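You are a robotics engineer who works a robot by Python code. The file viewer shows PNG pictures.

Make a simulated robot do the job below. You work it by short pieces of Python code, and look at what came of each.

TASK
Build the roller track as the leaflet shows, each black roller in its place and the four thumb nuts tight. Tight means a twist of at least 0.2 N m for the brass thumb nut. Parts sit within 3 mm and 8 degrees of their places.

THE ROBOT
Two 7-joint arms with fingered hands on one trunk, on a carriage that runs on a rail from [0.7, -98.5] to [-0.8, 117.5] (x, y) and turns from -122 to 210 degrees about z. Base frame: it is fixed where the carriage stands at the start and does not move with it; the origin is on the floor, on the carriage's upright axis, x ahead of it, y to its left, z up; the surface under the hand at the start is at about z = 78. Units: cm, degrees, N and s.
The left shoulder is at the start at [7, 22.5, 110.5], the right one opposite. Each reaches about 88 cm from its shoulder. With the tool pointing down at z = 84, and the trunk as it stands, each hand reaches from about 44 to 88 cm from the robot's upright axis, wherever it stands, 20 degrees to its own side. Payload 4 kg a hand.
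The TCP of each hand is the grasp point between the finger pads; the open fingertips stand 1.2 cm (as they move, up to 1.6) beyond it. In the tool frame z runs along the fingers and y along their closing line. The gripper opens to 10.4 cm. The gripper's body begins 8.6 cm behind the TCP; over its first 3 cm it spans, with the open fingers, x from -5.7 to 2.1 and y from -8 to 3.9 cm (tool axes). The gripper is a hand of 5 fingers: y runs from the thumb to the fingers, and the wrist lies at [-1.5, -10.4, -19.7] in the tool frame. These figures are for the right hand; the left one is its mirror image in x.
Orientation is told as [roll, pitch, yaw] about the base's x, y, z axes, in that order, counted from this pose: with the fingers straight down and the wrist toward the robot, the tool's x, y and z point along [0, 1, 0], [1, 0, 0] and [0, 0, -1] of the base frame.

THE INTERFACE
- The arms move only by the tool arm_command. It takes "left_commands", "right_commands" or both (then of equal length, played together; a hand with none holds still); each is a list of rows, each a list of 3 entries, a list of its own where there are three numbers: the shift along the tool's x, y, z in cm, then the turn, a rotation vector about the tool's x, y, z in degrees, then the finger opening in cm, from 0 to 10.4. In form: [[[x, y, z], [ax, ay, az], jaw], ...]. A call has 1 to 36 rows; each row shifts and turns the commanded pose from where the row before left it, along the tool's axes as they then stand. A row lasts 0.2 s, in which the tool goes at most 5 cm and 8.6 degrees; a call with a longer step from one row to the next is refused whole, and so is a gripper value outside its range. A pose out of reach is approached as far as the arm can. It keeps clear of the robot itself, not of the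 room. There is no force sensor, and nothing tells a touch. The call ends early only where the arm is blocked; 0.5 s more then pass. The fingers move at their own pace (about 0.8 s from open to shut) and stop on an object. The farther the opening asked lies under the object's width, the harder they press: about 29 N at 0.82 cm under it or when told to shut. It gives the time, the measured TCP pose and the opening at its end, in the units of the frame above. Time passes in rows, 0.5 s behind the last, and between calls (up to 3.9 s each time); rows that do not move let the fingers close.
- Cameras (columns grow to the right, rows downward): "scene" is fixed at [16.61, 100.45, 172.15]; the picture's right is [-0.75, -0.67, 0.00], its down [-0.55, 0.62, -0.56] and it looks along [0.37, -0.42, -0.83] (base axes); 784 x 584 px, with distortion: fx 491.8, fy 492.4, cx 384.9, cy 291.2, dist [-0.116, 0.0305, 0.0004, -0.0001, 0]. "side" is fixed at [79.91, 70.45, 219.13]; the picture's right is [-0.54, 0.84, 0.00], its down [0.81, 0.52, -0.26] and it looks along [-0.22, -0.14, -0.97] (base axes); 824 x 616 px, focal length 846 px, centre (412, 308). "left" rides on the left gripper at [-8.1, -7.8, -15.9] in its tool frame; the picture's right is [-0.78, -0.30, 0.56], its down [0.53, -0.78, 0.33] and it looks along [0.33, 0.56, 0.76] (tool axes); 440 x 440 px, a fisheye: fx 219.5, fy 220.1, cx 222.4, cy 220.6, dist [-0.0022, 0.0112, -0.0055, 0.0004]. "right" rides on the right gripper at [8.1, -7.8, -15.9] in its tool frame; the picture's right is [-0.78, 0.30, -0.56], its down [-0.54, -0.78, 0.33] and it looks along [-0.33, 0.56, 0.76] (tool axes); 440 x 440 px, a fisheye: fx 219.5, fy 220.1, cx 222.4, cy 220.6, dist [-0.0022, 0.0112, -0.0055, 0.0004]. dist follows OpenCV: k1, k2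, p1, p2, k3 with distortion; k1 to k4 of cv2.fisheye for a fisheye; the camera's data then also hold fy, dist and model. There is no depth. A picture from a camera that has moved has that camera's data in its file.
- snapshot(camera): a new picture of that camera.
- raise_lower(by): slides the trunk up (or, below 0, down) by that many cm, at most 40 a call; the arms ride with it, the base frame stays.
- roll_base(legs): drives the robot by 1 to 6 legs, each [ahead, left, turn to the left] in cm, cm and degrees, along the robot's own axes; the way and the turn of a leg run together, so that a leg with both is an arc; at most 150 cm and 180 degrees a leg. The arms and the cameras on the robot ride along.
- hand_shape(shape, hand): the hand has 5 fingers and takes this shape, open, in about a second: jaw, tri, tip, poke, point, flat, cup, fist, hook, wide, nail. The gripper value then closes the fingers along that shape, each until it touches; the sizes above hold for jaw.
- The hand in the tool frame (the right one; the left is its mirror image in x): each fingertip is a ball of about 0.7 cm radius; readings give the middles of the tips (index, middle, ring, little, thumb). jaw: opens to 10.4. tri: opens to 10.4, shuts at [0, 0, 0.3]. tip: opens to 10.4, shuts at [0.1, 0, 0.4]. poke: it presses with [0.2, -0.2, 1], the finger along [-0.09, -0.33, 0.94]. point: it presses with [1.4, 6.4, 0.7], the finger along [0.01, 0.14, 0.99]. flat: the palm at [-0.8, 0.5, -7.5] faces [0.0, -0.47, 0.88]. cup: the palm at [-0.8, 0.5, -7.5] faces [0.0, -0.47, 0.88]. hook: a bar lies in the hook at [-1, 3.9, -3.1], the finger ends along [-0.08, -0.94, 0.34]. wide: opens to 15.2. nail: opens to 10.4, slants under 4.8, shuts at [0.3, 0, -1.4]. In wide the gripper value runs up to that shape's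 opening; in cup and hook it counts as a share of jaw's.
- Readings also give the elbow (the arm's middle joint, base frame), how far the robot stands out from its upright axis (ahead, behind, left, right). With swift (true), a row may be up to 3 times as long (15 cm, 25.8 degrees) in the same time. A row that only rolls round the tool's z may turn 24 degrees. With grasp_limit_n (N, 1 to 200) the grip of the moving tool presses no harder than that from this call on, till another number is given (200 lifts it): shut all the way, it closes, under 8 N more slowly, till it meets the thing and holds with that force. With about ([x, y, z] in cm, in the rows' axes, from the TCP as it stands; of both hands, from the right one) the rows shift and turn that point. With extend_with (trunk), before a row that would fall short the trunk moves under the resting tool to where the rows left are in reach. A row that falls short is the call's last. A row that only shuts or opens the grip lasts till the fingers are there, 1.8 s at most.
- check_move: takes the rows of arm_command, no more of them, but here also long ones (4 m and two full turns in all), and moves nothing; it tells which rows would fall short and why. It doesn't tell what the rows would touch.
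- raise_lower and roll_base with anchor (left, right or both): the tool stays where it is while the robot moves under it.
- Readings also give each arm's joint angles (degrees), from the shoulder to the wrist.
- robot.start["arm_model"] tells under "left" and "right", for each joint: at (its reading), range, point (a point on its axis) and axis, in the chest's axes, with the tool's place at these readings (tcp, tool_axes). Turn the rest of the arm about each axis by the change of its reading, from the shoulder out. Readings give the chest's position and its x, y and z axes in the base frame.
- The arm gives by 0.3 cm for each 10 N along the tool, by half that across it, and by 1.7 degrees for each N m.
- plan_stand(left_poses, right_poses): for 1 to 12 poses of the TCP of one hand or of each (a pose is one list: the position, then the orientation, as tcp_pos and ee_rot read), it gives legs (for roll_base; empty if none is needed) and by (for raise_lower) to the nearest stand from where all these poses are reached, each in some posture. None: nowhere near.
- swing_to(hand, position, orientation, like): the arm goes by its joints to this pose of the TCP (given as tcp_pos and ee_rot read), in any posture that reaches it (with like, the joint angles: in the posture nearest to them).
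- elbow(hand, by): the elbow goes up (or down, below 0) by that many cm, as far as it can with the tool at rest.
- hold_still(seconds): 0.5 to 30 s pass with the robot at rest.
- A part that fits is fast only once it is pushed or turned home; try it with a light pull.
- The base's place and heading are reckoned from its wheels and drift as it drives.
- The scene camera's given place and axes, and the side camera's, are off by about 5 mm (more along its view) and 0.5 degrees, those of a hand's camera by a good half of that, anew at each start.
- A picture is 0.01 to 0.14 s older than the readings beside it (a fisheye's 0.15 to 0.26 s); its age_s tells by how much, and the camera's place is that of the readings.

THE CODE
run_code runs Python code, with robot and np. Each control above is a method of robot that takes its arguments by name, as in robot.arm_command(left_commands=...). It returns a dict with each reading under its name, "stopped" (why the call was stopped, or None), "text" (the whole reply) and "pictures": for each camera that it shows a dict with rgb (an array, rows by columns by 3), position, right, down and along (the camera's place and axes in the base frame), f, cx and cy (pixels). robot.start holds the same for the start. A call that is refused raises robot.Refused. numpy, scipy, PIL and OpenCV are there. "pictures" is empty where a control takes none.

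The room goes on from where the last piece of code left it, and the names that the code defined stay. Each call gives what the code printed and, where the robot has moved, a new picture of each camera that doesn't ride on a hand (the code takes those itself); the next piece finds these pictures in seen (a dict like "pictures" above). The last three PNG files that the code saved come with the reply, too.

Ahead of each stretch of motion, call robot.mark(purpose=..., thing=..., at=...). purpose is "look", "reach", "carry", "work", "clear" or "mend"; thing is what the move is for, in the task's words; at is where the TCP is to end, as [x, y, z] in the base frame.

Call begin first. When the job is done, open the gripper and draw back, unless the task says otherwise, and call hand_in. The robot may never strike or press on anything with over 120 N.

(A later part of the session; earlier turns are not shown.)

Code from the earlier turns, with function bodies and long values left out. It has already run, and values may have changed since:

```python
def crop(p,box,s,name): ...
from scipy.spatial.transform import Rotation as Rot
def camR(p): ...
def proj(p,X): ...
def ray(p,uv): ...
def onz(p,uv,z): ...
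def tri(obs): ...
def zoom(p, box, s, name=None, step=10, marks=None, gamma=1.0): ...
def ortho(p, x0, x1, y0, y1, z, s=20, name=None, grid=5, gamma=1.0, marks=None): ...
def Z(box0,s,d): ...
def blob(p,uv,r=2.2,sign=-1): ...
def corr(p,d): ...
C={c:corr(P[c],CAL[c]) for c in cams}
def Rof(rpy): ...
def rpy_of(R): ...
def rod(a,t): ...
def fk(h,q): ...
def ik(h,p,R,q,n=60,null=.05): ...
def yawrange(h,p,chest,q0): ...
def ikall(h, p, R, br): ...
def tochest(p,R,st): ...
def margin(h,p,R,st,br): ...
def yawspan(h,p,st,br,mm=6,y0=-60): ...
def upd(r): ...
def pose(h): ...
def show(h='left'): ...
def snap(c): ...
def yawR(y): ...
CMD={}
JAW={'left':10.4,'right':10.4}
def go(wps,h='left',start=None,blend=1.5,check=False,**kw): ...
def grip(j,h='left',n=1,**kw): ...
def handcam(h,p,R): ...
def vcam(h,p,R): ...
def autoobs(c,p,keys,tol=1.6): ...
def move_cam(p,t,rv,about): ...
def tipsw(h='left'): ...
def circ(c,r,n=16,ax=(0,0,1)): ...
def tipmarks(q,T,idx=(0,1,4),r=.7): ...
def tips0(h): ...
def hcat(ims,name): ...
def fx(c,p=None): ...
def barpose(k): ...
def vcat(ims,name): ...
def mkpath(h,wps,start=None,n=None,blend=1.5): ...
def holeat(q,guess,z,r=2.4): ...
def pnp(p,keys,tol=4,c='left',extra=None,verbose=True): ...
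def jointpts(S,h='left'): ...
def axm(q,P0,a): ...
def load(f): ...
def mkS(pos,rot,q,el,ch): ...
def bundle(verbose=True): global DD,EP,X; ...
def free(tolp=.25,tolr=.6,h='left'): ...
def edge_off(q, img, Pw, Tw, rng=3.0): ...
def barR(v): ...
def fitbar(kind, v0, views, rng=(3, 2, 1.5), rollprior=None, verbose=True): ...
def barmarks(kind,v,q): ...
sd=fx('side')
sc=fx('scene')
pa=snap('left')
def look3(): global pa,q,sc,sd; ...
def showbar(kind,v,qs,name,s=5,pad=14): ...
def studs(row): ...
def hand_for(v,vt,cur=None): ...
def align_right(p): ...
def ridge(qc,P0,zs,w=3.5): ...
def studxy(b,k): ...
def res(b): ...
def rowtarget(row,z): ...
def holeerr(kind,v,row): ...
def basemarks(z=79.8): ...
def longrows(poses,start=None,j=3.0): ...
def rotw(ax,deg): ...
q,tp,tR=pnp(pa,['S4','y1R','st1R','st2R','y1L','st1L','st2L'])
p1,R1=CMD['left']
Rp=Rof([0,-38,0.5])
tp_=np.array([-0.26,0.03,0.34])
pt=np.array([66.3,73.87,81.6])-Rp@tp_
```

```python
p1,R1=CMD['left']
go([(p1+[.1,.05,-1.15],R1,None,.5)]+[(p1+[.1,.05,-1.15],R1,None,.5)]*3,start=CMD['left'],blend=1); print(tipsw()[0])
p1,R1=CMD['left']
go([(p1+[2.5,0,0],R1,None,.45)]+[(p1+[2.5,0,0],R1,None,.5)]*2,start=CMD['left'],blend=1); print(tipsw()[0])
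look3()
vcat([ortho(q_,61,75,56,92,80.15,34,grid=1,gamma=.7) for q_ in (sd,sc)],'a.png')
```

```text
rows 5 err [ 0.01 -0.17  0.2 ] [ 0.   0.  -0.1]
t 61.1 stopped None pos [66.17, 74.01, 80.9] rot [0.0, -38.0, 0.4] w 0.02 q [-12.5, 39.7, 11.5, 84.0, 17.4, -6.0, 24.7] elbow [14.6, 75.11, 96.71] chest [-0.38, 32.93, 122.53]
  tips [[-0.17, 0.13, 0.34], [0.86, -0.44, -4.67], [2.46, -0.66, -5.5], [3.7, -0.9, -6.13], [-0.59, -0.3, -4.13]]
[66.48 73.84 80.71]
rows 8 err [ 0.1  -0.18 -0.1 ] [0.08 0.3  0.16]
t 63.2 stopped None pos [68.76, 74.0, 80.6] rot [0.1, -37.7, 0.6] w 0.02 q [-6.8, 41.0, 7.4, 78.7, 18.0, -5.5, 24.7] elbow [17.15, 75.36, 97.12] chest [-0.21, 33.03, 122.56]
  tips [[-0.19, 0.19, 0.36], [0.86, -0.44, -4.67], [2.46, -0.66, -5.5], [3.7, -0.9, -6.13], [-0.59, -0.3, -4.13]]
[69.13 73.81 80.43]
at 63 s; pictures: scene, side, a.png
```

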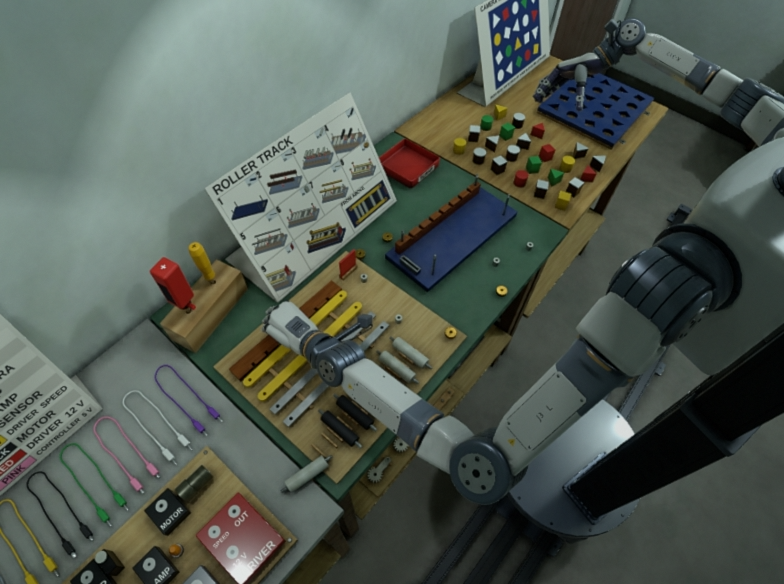

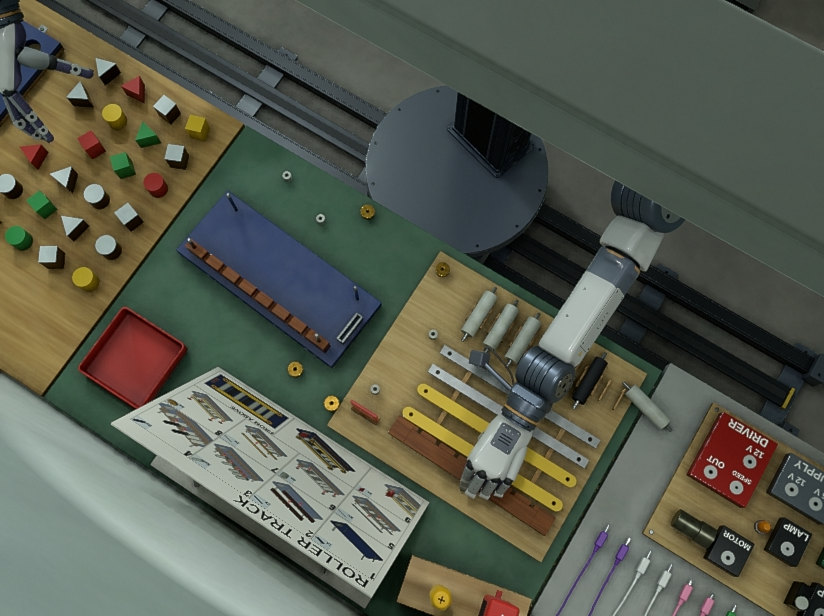

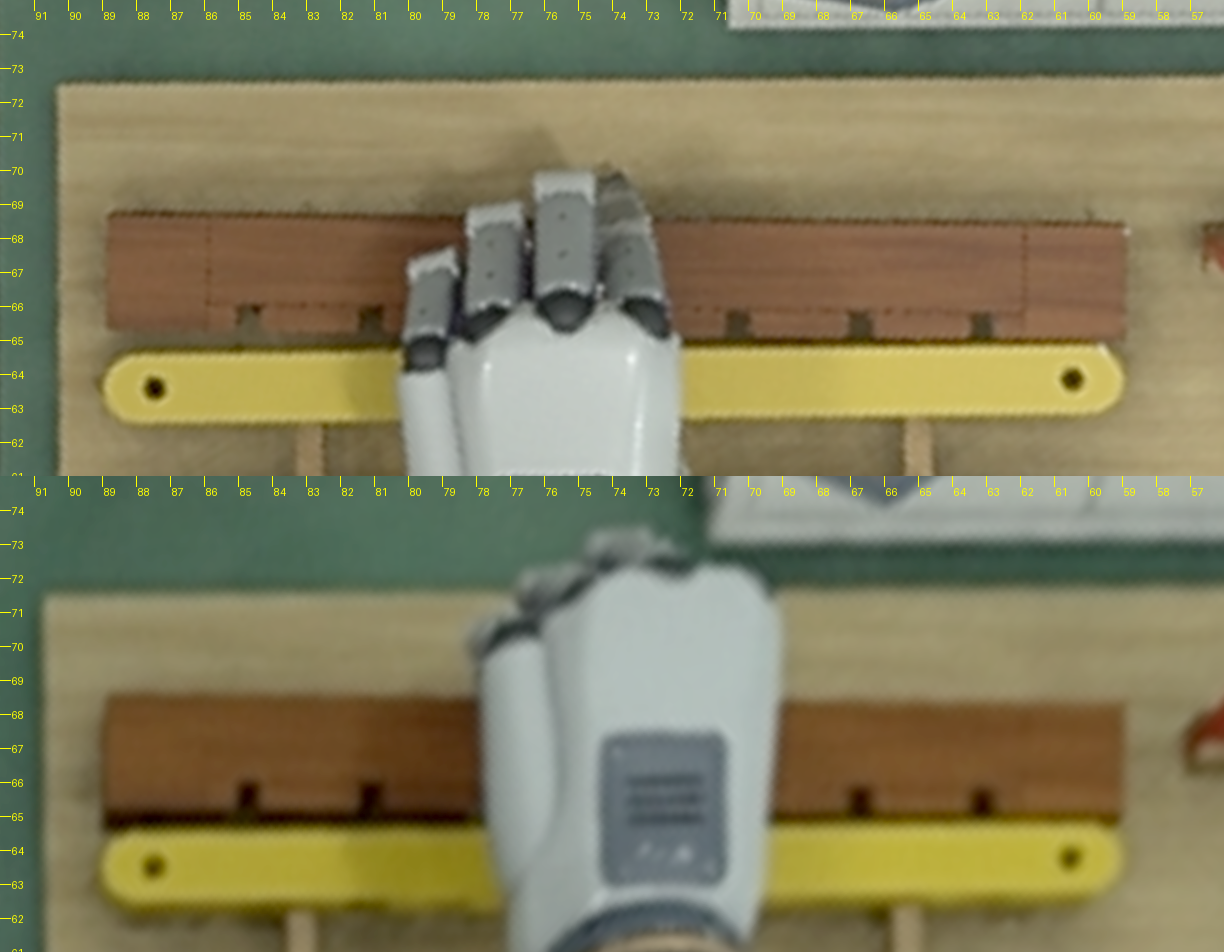

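```python
p1,R1=CMD['left']; tip=tipsw()[0]; tip=np.array([69.08,73.82,80.45])
def at(t): return p1+np.array(t)-tip
go([(at([69.1,73.85,81.5]),R1,None,.8),(at([65.45,73.88,81.5]),R1,None,1.2),(at([65.45,73.88,81.5]),R1,None,1),(at([65.45,73.88,80.36]),R1,None,.45)]+[(at([65.45,73.88,80.36]),R1,None,.5)]*3,start=CMD['left'],blend=1); print(tipsw()[0])
go([(at([66.7,73.88,80.36]),R1,None,.4)]+[(at([66.7,73.88,80.36]),R1,None,.5)]*2,start=CMD['left'],blend=1); print(tipsw()[0])
look3()
vcat([ortho(q_,61,75,56,92,80.15,34,grid=1,gamma=.7) for q_ in (sd,sc)],'a.png')
zoom(pa,(190,220,300,310),10,'b.png',gamma=.6,marks=tipmarks(q,tipsw(),(0,)))
```

```text
rows 10 err [-0.06 -0.09  0.2 ] [0.08 0.1  0.06]
t 65.3 stopped None pos [64.97, 74.15, 80.81] rot [0.1, -37.9, 0.5] w 0.02 q [-14.8, 39.1, 13.0, 85.7, 17.3, -6.0, 24.6] elbow [13.54, 75.42, 96.74] chest [-0.31, 32.97, 122.51]
  tips [[-0.17, 0.09, 0.32], [0.86, -0.44, -4.67], [2.46, -0.66, -5.5], [3.7, -0.9, -6.13], [-0.59, -0.3, -4.13]]
[65.24 73.98 80.61]
rows 5 err [0.04 0.   0.28] [ 0.08  0.   -0.04]
t 66.5 stopped None pos [66.32, 74.24, 80.89] rot [0.1, -38.0, 0.4] w 0.02 q [-12.3, 40.0, 11.3, 83.5, 17.6, -5.8, 24.7] elbow [14.68, 75.59, 96.89] chest [-0.32, 32.97, 122.5]
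  tips [[-0.35, -0.21, 0.26], [0.86, -0.44, -4.67], [2.46, -0.66, -5.5], [3.7, -0.9, -6.13], [-0.59, -0.3, -4.13]]
[66.32 73.89 80.56]
at 66 s; pictures: scene, side, a.png, b.png
```

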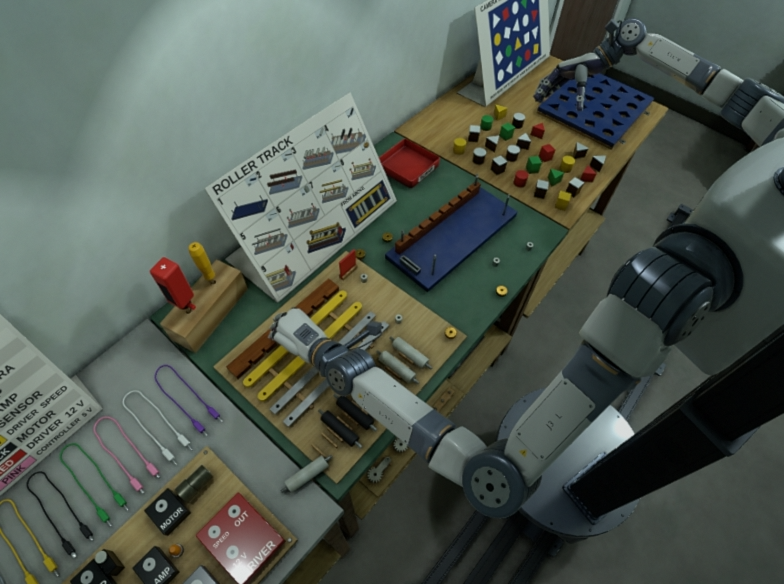

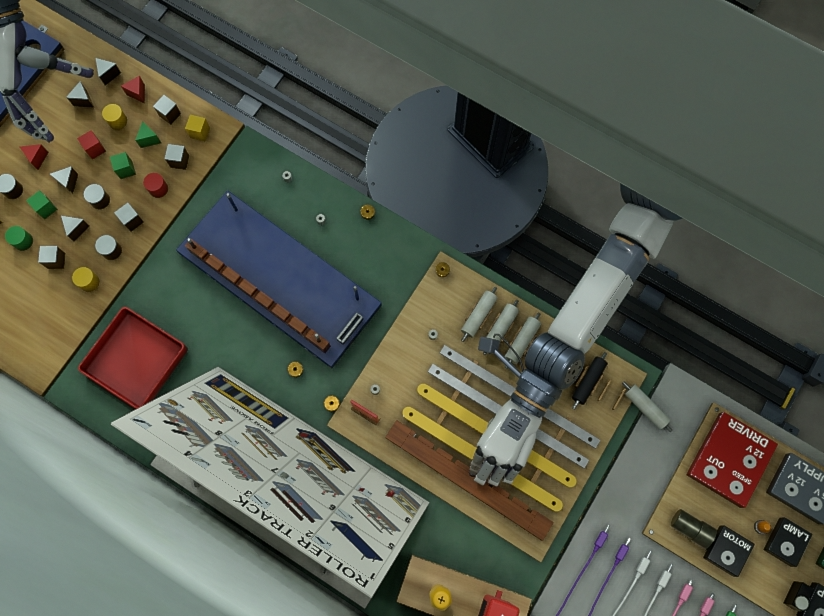

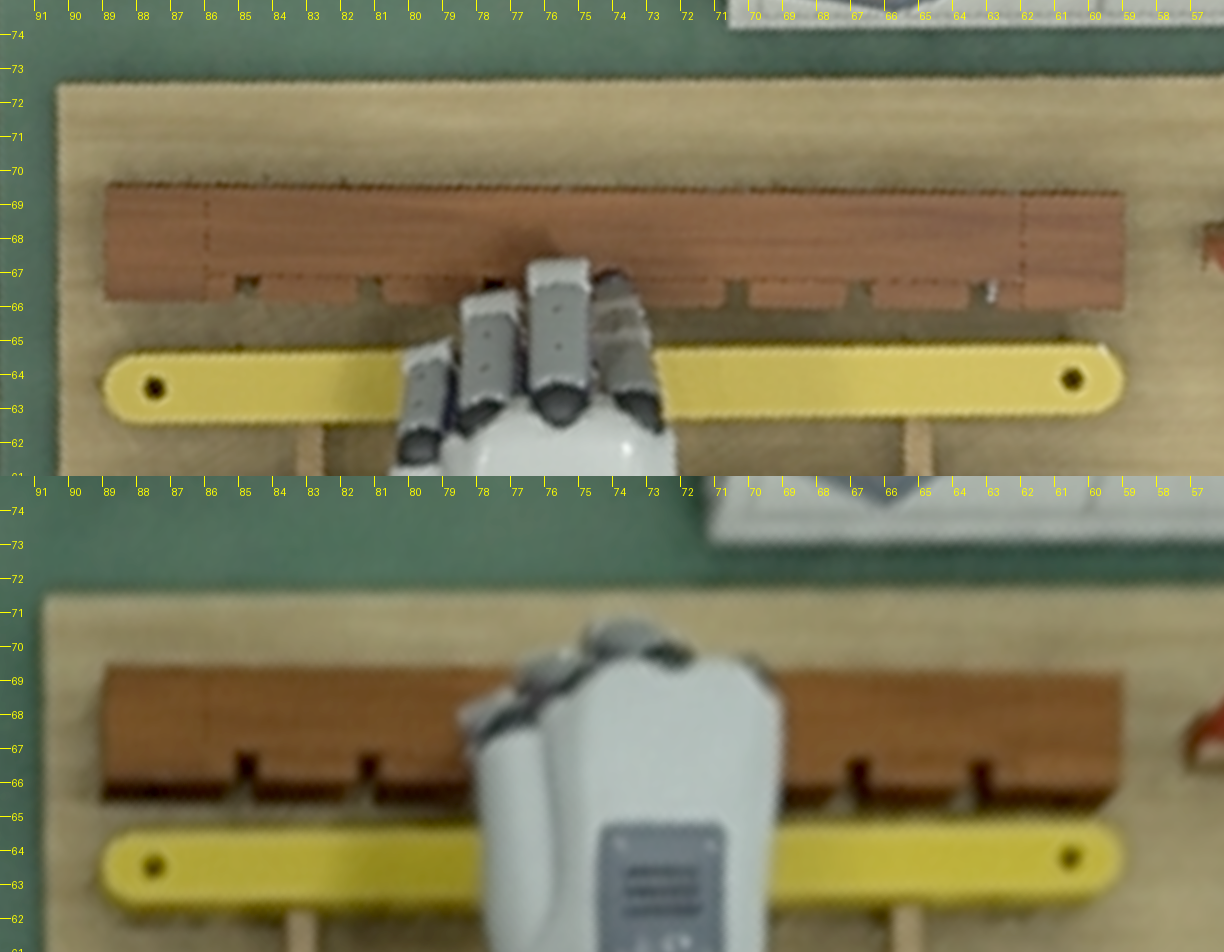

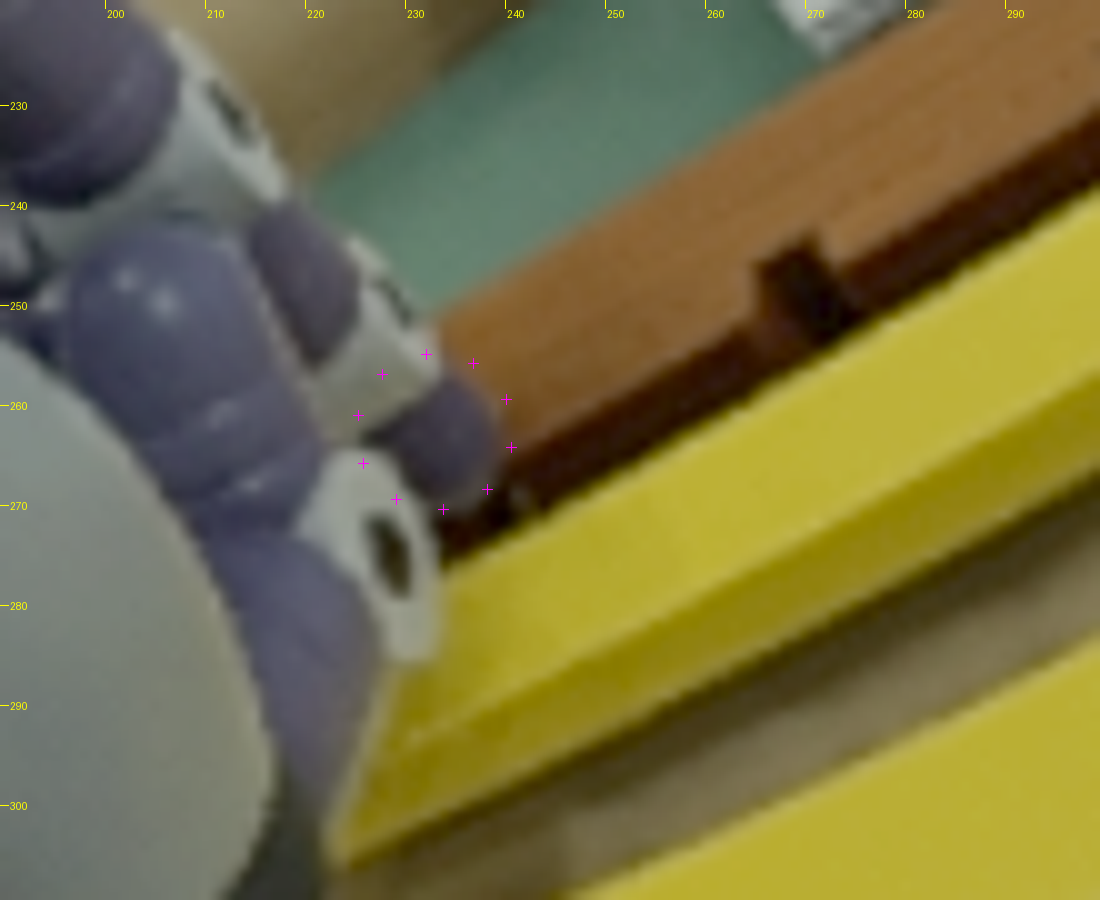

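```python
go([(at([67.65,73.88,80.36]),R1,None,.4),(at([67.65,73.88,80.36]),R1,None,.5),(at([67.2,73.88,81.6]),R1,None,.6),((64.5,75.7,85.5),0.0,None,2)],start=CMD['left'],blend=1)
look3()
vcat([ortho(q_,61,75,56,92,80.15,34,grid=1,gamma=.7) for q_ in (sd,sc,q)],'a.png')
```

```text
rows 11 err [ 0.19  0.   -0.05] [ 0.4  0.3 -0. ]
t 69.1 stopped None pos [64.69, 75.7, 85.45] rot [0.4, 0.3, 0.0] w 0.02 q [3.7, 69.7, -10.8, 85.1, 58.4, -46.7, 19.2] elbow [23.27, 82.83, 110.64] chest [-0.28, 33.1, 122.52]
  tips [[-0.24, 0.04, 0.22], [0.86, -0.44, -4.67], [2.46, -0.66, -5.5], [3.7, -0.9, -6.13], [-0.59, -0.3, -4.13]]
at 69 s; pictures: scene, side, a.png
```

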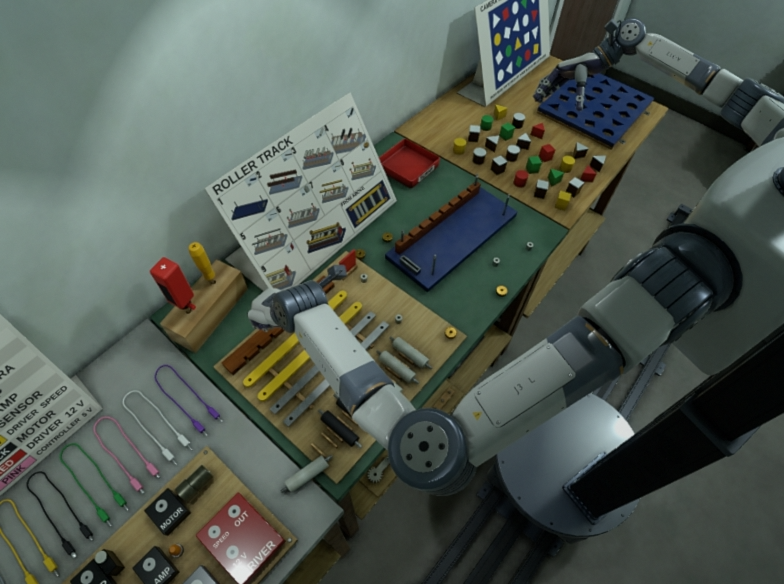

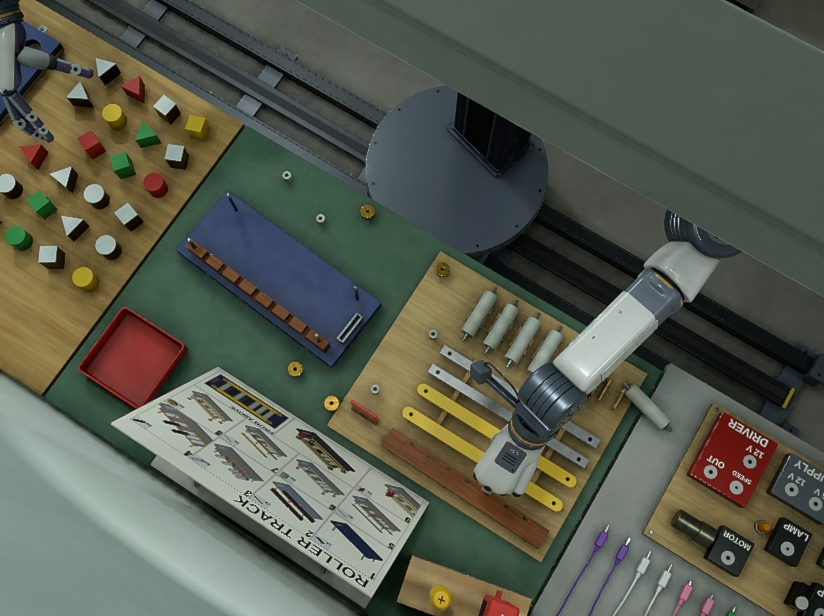

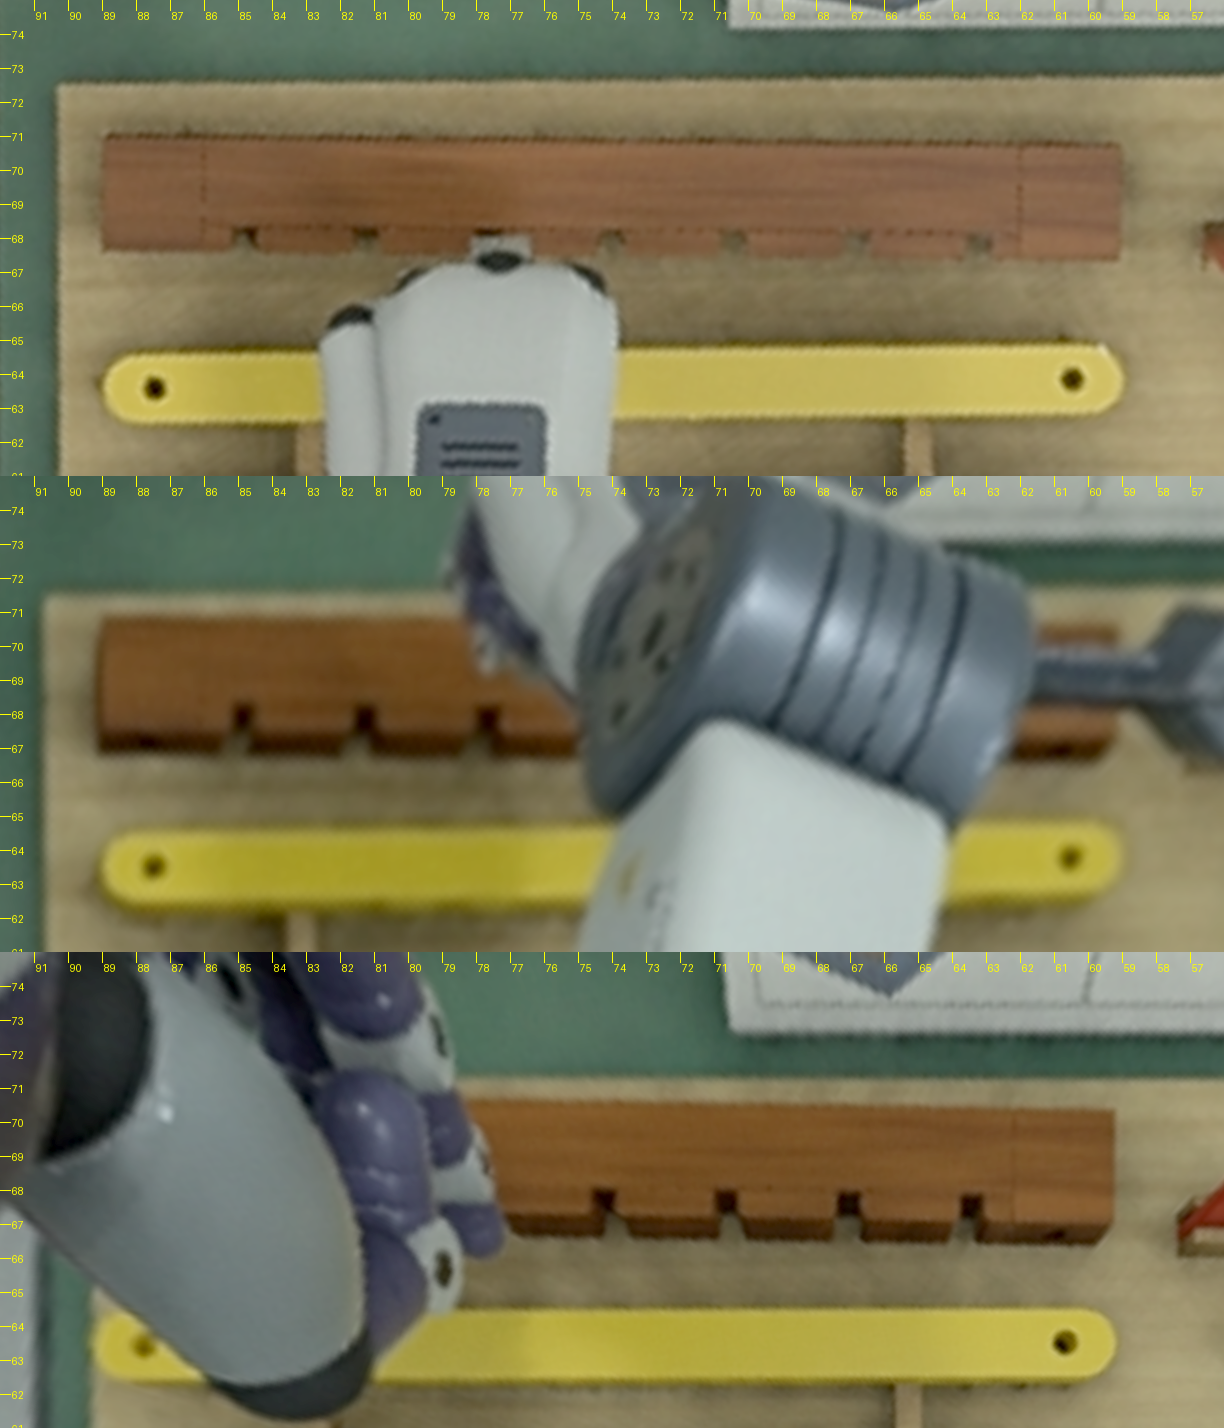

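```python
robot.mark(purpose='reach',thing='brown rail',at=[69.2,72.2,79.9])
upd(robot.hand_shape(shape='tri',hand='left')); JAW['left']=10.4
def rest(w,n=4): return [(w[0],w[1],w[2],1)]*n
w=((69.2,72.2,82.6),-0.65,4.6,1.2)
go([w]+rest(w,6))
look3(); q,tp,tR=pnp(pa,['S4','y1R','st1R','st2R','y1L','st1L','st2L'])
w=((69.2,72.2,79.88),-0.65,4.6,.8)
go([((69.2,72.2,82.0),-0.65,4.6,.5),w]+rest(w),start=((tp+pose('left')[0])/2,tR))
look3(); zoom(pa,(160,120,420,340),5,'a.png',step=20,gamma=.7)
```

```text
rows 9 err [-0.21  0.03  0.1 ] [-0.1   0.   -0.05]
t 72.1 stopped None pos [68.99, 72.23, 82.7] rot [-0.1, 0.0, -0.7] w 4.51 q [18.5, 58.4, -18.0, 75.5, 51.7, -49.6, 14.6] elbow [27.33, 78.52, 105.65] chest [-0.29, 33.1, 122.52]
  tips [[-0.88, 3.02, 0.4], [0.89, 3.01, 0.34], [2.46, -0.66, -5.5], [3.51, -0.89, -6.21], [-0.01, -2.97, 0.28]]
pnp ['y1R', 'st2R', 'y1L', 'st2L'] d [-0.01 -0.04  0.02 -0.02  0.02 -0.01] res [0.06 0.06 0.06 0.05] tcp [68.98 72.19 82.72]
rows 7 err [-0.03  0.03 -0.02] [-0.1   0.   -0.05]
t 73.7 stopped None pos [69.17, 72.23, 79.86] rot [-0.1, 0.0, -0.7] w 4.51 q [18.6, 55.8, -19.0, 71.7, 50.7, -46.6, 12.8] elbow [27.44, 78.02, 104.33] chest [-0.29, 33.09, 122.52]
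  tips [[-0.88, 3.02, 0.4], [0.89, 3.01, 0.34], [2.46, -0.66, -5.5], [3.7, -0.88, -6.2], [-0.01, -2.97, 0.28]]
at 74 s; pictures: scene, side, a.png
```

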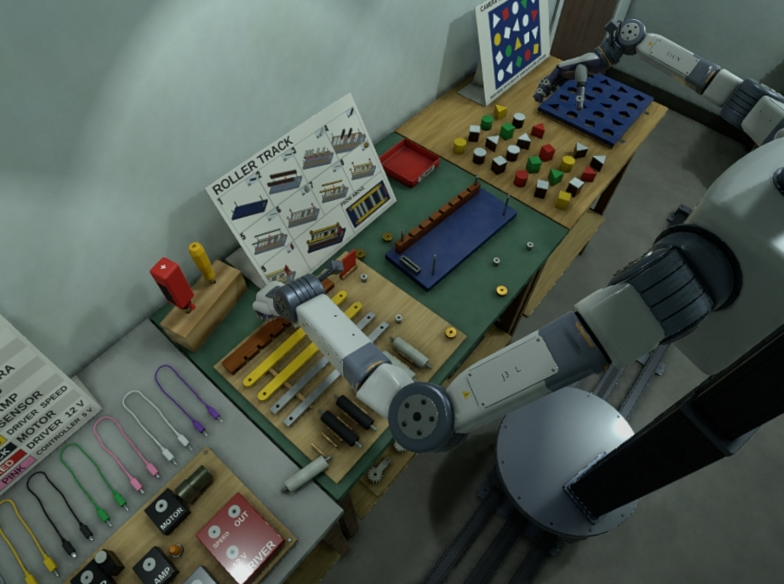

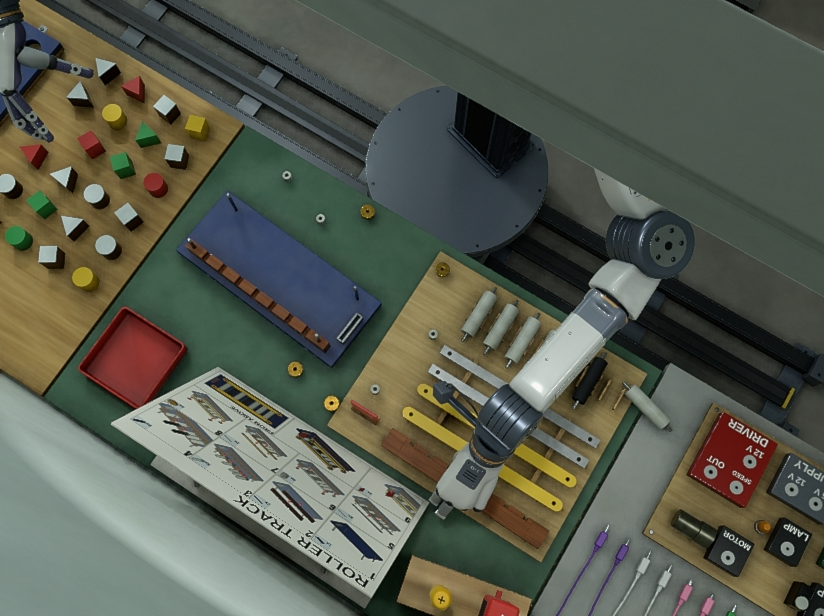

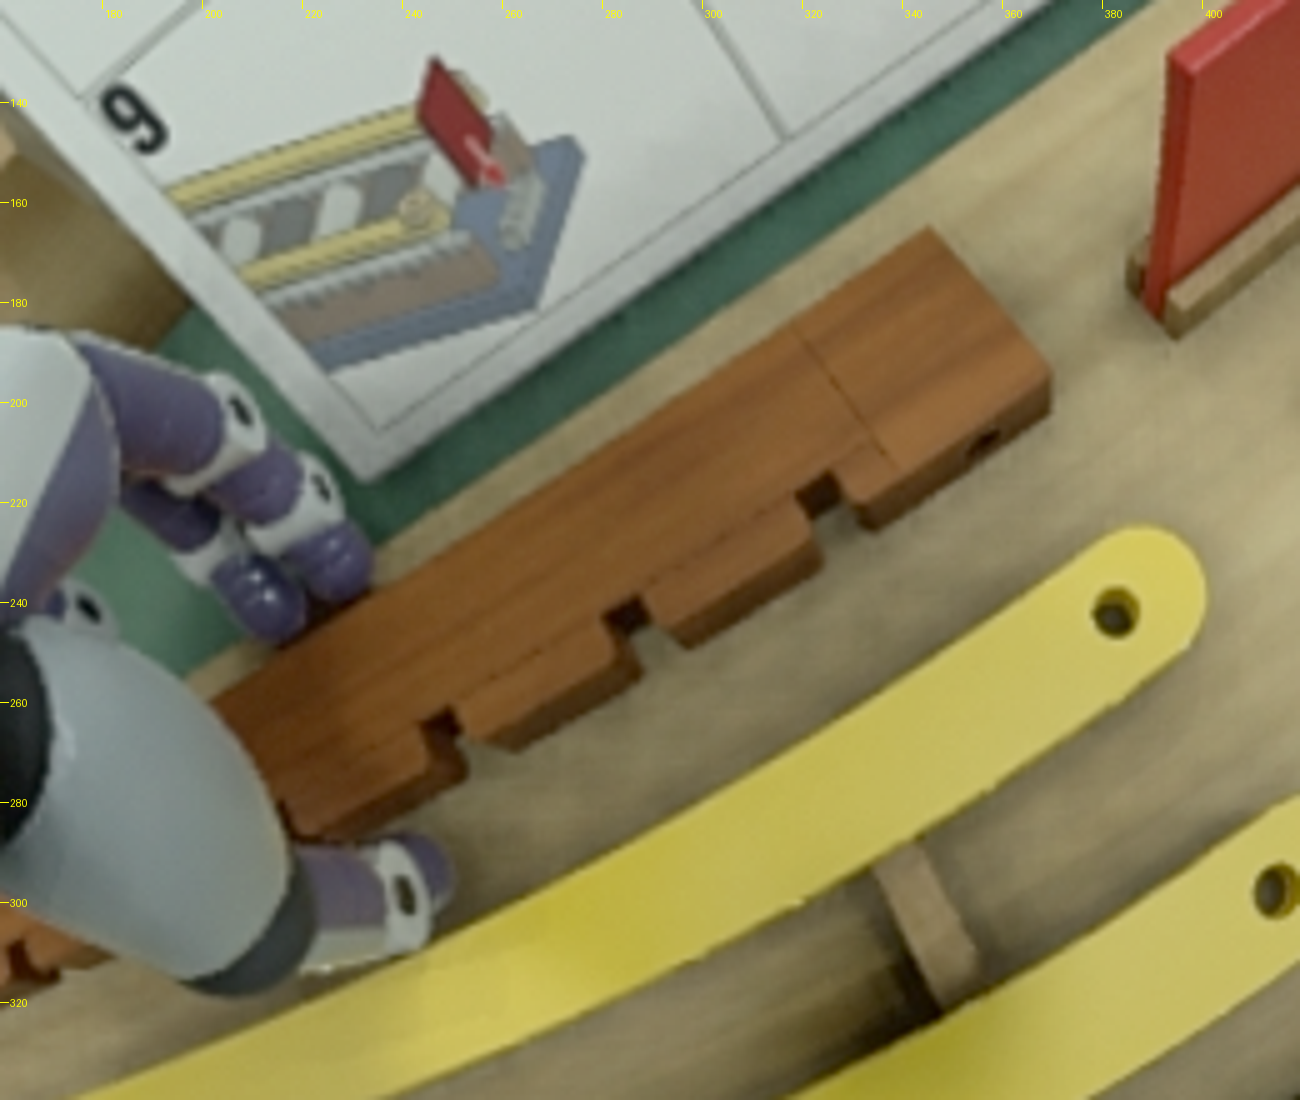

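```python
grip(0,n=6,grasp_limit_n=20)
robot.mark(purpose='carry',thing='brown rail',at=[51.2,30.5,86.5])
p1,R1=CMD['left']; w=(p1+[-.3,0,2.0],R1,0,.7)
go([w]+rest(w,6),start=CMD['left'],blend=1)
look3(); zoom(pa,(160,120,420,340),5,'a.png',step=20,gamma=.7,marks=tipmarks(q,tipsw()))
vcat([ortho(q_,63,75,56,92,82.15,34,grid=1,gamma=.7) for q_ in (sd,sc,q)],'b.png')
```

```text
t 75.5 stopped None pos [69.18, 72.25, 79.83] rot [-0.1, 0.0, -0.6] w 2.73 q [18.6, 55.8, -19.0, 71.7, 50.8, -46.6, 12.8] elbow [27.44, 78.02, 104.33] chest [-0.27, 33.1, 122.52]
  tips [[-0.77, 2.09, 0.41], [0.81, 2.07, 0.4], [2.48, -0.79, -6.24], [3.59, -0.71, -6.89], [-0.02, -2.19, 0.35]]
rows 6 err [-0.01  0.04 -0.12] [-0.2   0.    0.05]
t 76.9 stopped None pos [68.89, 72.24, 81.76] rot [-0.2, 0.0, -0.6] w 2.73 q [17.9, 57.9, -18.0, 75.0, 51.4, -48.7, 14.4] elbow [27.2, 78.48, 105.27] chest [-0.26, 33.1, 122.52]
  tips [[-0.77, 2.09, 0.41], [0.81, 2.07, 0.4], [2.5, -0.44, -6.65], [3.69, -0.48, -7.0], [-0.02, -2.19, 0.35]]
at 77 s; pictures: scene, side, a.png, b.png
```

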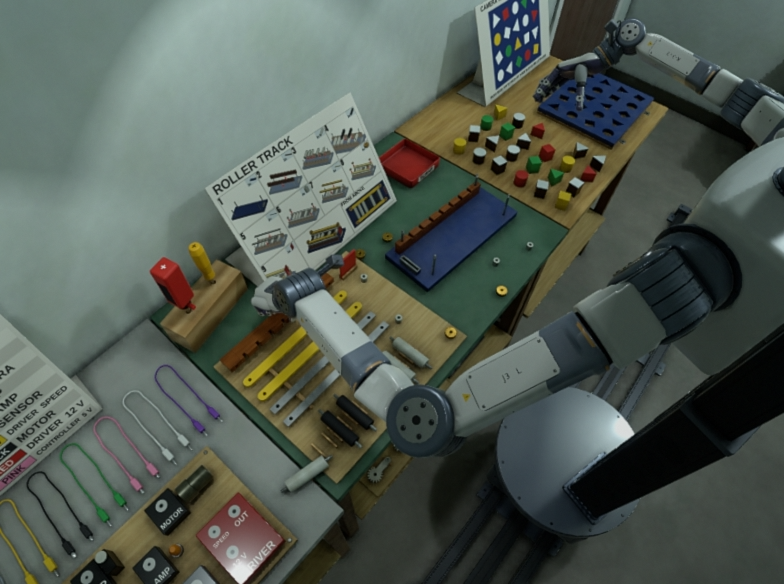

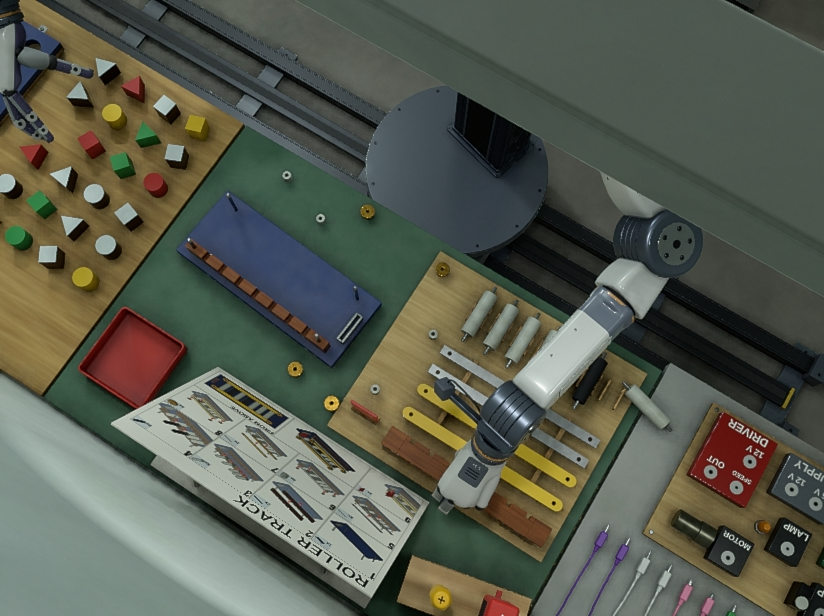

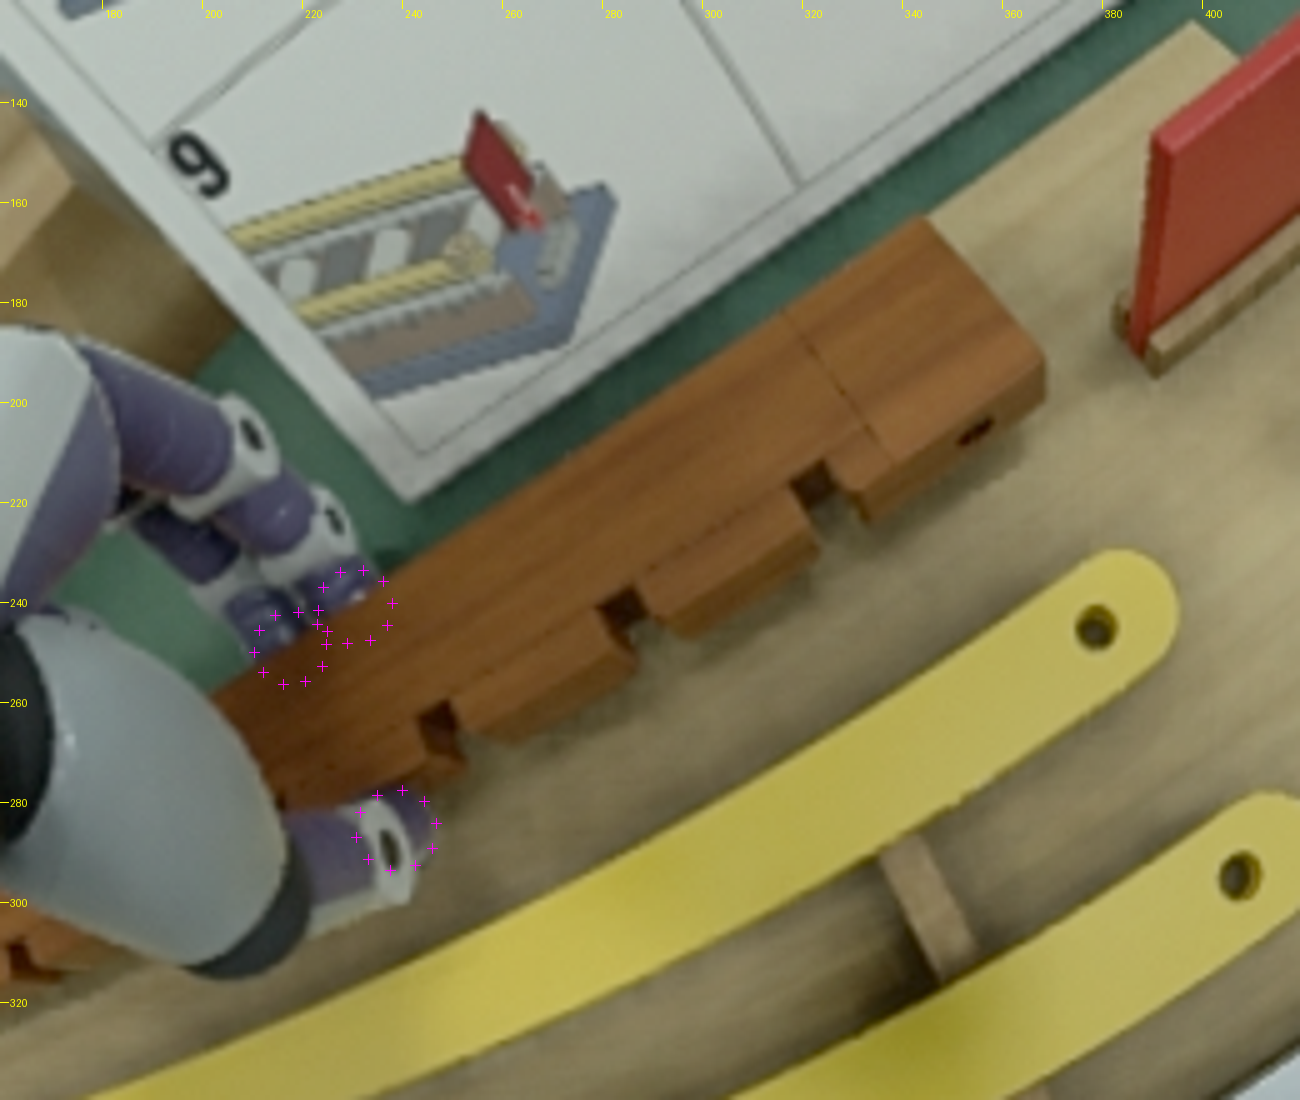

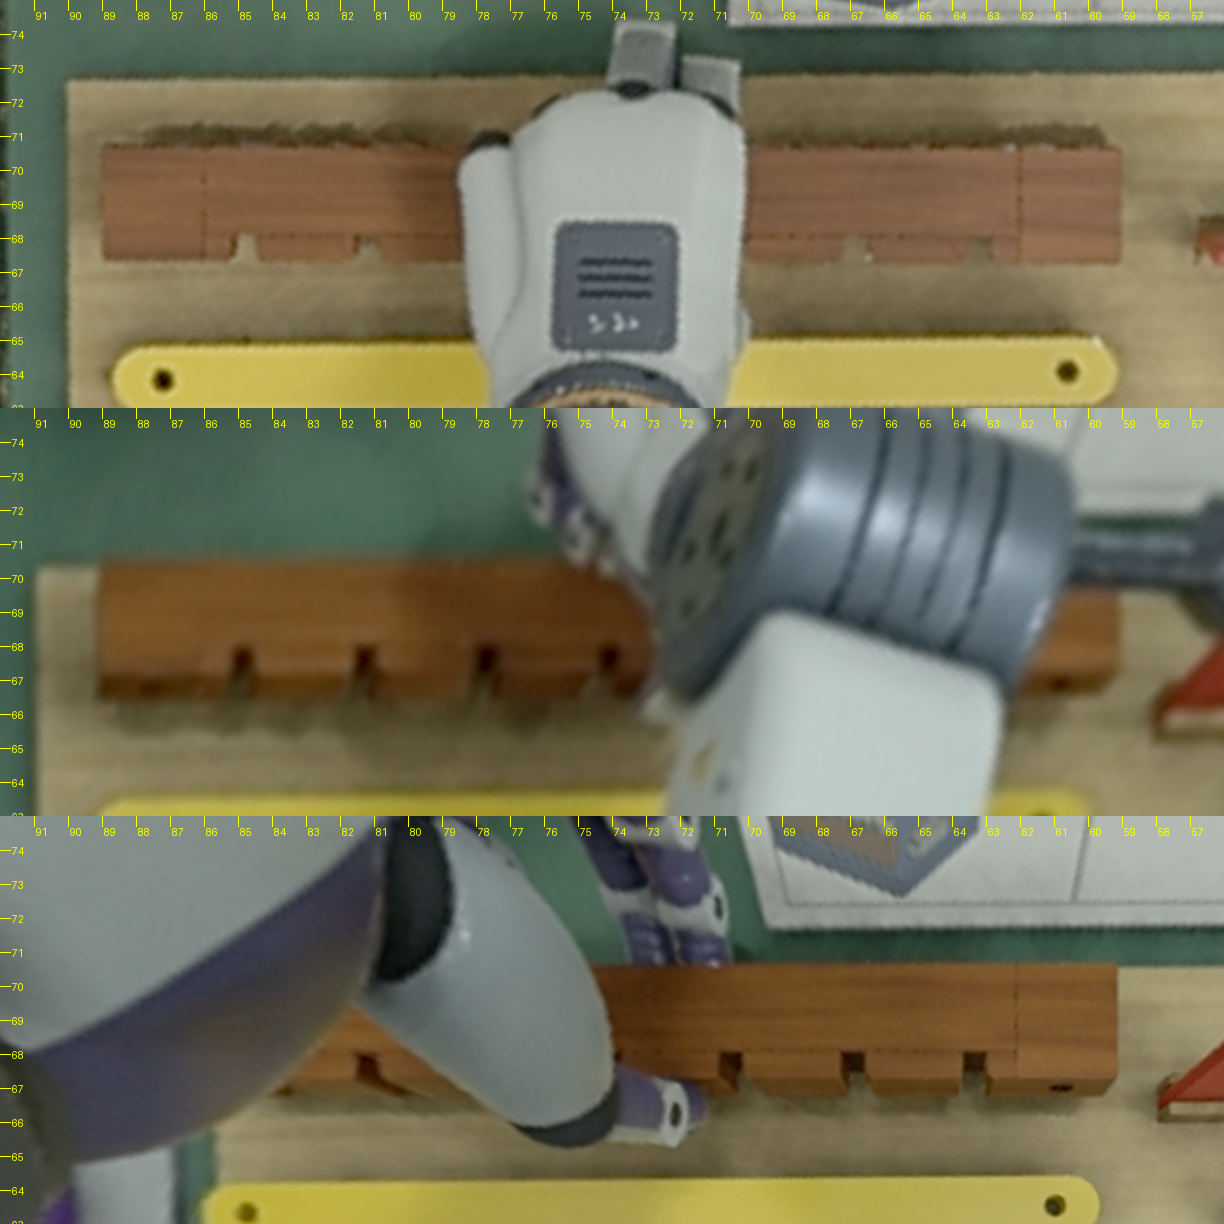

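```python
p0,Rh=pose('left')
v0=np.array([67.2,74.0,81.2,-90,-0.7,-0.3]); RZ=rotw([0,0,1],180)
vt=rowtarget('N',92.0)
D=barR(vt)@RZ@barR(v0).T; pt=vt[:3]+D@(p0-v0[:3]); Rt=D@Rh
rv=Rot.from_matrix(D).as_rotvec(); 
if rv[0]<0: rv=rv-2*np.pi*rv/np.linalg.norm(rv)
print(pt,np.degrees(np.linalg.norm(rv)),rv/np.linalg.norm(rv))
Rf=lambda f: Rot.from_rotvec(rv*f).as_matrix()@Rh
wps=[((67,71.5,89),Rh,0,2.5),((63,65,98),Rf(.1),0,3.2),((59,57,102),Rf(.33),0,3.5),((55,47,102),Rf(.58),0,3.5),((52.5,38,100),Rf(.82),0,3.5),(pt+[0,0,3.5],Rt,0,3),(pt,Rt,0,1.2)]
wps+=rest(wps[-1],5)
print(robot.check_move(left_commands=longrows([(w[0],w[1]) for w in wps[:7]],j=0))['text'])
rows,_,_=mkpath('left',wps,blend=2.5); print(len(rows))
```

```text
[50.65 30.48 90.3 ] 183.3804473017344 [ 0.71 -0.03 -0.71]
every row is in reach
left fingertips at the last pose, as now bent (base frame): [[51.2, 31.2, 88.2], [51.0, 29.6, 88.2], [43.9, 28.5, 90.7], [43.4, 27.3, 90.8], [51.0, 30.4, 92.5]]
35
at 77 s; pictures: scene, side
```

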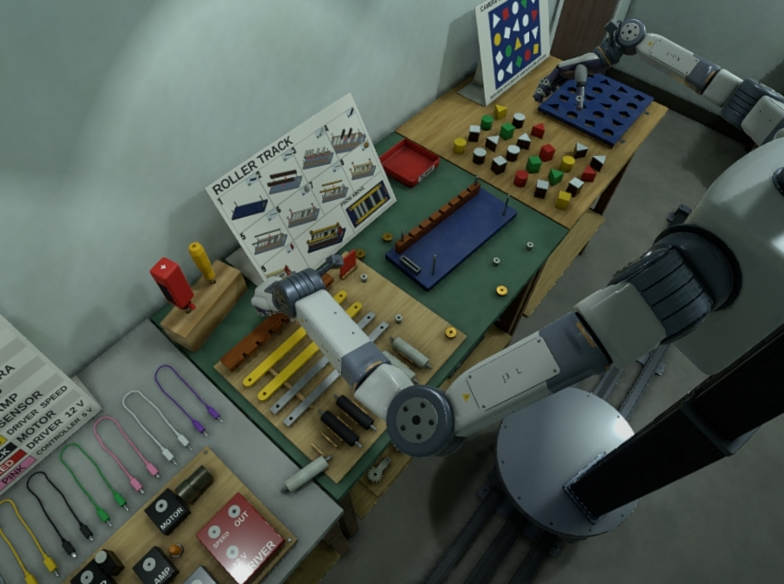

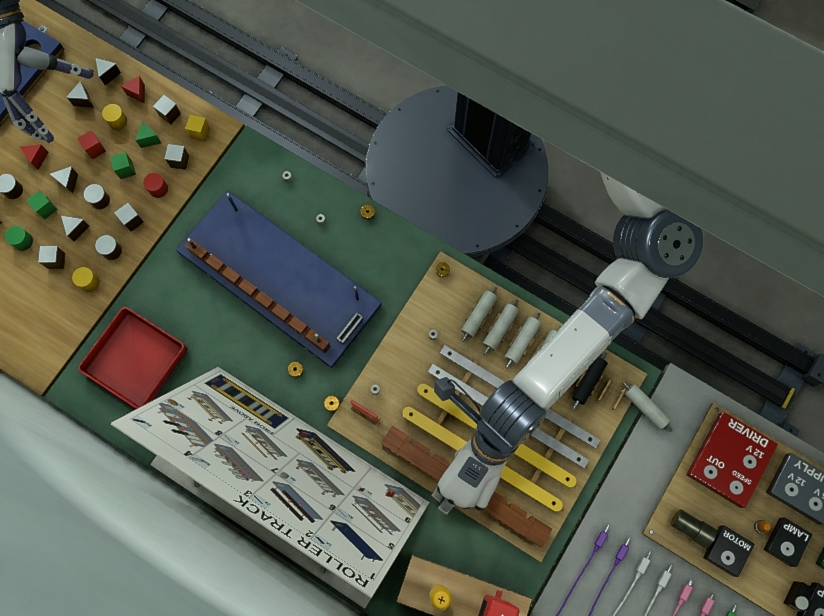

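```python
def trace(rows,start):
    p,R=start; out=[]
    for s_,r_,j in rows:
        p=p+R@np.array(s_); R=R@Rot.from_rotvec(np.radians(r_)).as_matrix(); out.append((p,R))
    return out
L=np.array([[a*.8,b*15,-c*3.4] for a in(-1,1) for b in(-1,1) for c in(0,1)]); Lh=((v0[:3]+L@barR(v0).T)-p0)@Rh
lows=[]
for p,R in trace(rows,(p0,Rh)):
    Pw=p+Lh@R.T; lows.append(Pw[Pw[:,2].argmin()].round(0).tolist())
print(lows)
if min(l[2] for l in lows[6:])>=88:
    go(wps,blend=2.5)
    look3(); qr=align_right(snap('right'))
    showbar('rail',vt,[sd,sc,qr],'a.png',s=7); zoom(pa,(120,120,440,400),4,'b.png',step=20,gamma=.7)
```

```text
[[67.0, 89.0, 81.0], [67.0, 89.0, 82.0], [66.0, 89.0, 84.0], [66.0, 88.0, 87.0], [64.0, 57.0, 89.0], [65.0, 55.0, 91.0], [64.0, 54.0, 92.0], [62.0, 52.0, 93.0], [60.0, 51.0, 93.0], [58.0, 51.0, 93.0], [56.0, 50.0, 93.0], [55.0, 50.0, 93.0], [53.0, 50.0, 92.0], [52.0, 50.0, 92.0], [51.0, 50.0, 92.0], [50.0, 50.0, 91.0], [49.0, 50.0, 91.0], [48.0, 50.0, 91.0], [48.0, 50.0, 91.0], [48.0, 50.0, 91.0], [48.0, 50.0, 91.0], [48.0, 50.0, 92.0], [49.0, 50.0, 92.0], [49.0, 50.0, 93.0], [50.0, 49.0, 93.0], [50.0, 48.0, 93.0], [51.0, 47.0, 93.0], [52.0, 46.0, 92.0], [51.0, 44.0, 92.0], [51.0, 44.0, 91.0], [49.0, 14.0, 90.0], [49.0, 14.0, 89.0], [49.0, 14.0, 89.0], [49.0, 14.0, 89.0], [49.0, 14.0, 89.0]]
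rows 35 err [-0.15 -0.09  0.06] [0.   0.05 0.18]
t 84.0 stopped None pos [50.5, 30.39, 90.36] rot [-81.5, 89.7, 93.8] w 2.72 q [57.2, 28.9, -100.2, 120.5, 1.1, -99.5, -75.1] elbow [40.91, 60.71, 105.52] chest [-0.2, 33.09, 122.41]
  tips [[-0.77, 2.09, 0.41], [0.99, 2.09, 0.44], [2.5, -0.44, -6.65], [3.69, -0.48, -7.0], [-0.02, -2.19, 0.35]]
right shift [[-0.5199999809265137, 0.05999999865889549], [-0.6399999856948853, -0.009999999776482582], [-0.7300000190734863, 0.09000000357627869]]
at 84 s; pictures: scene, side, a.png, b.png
```

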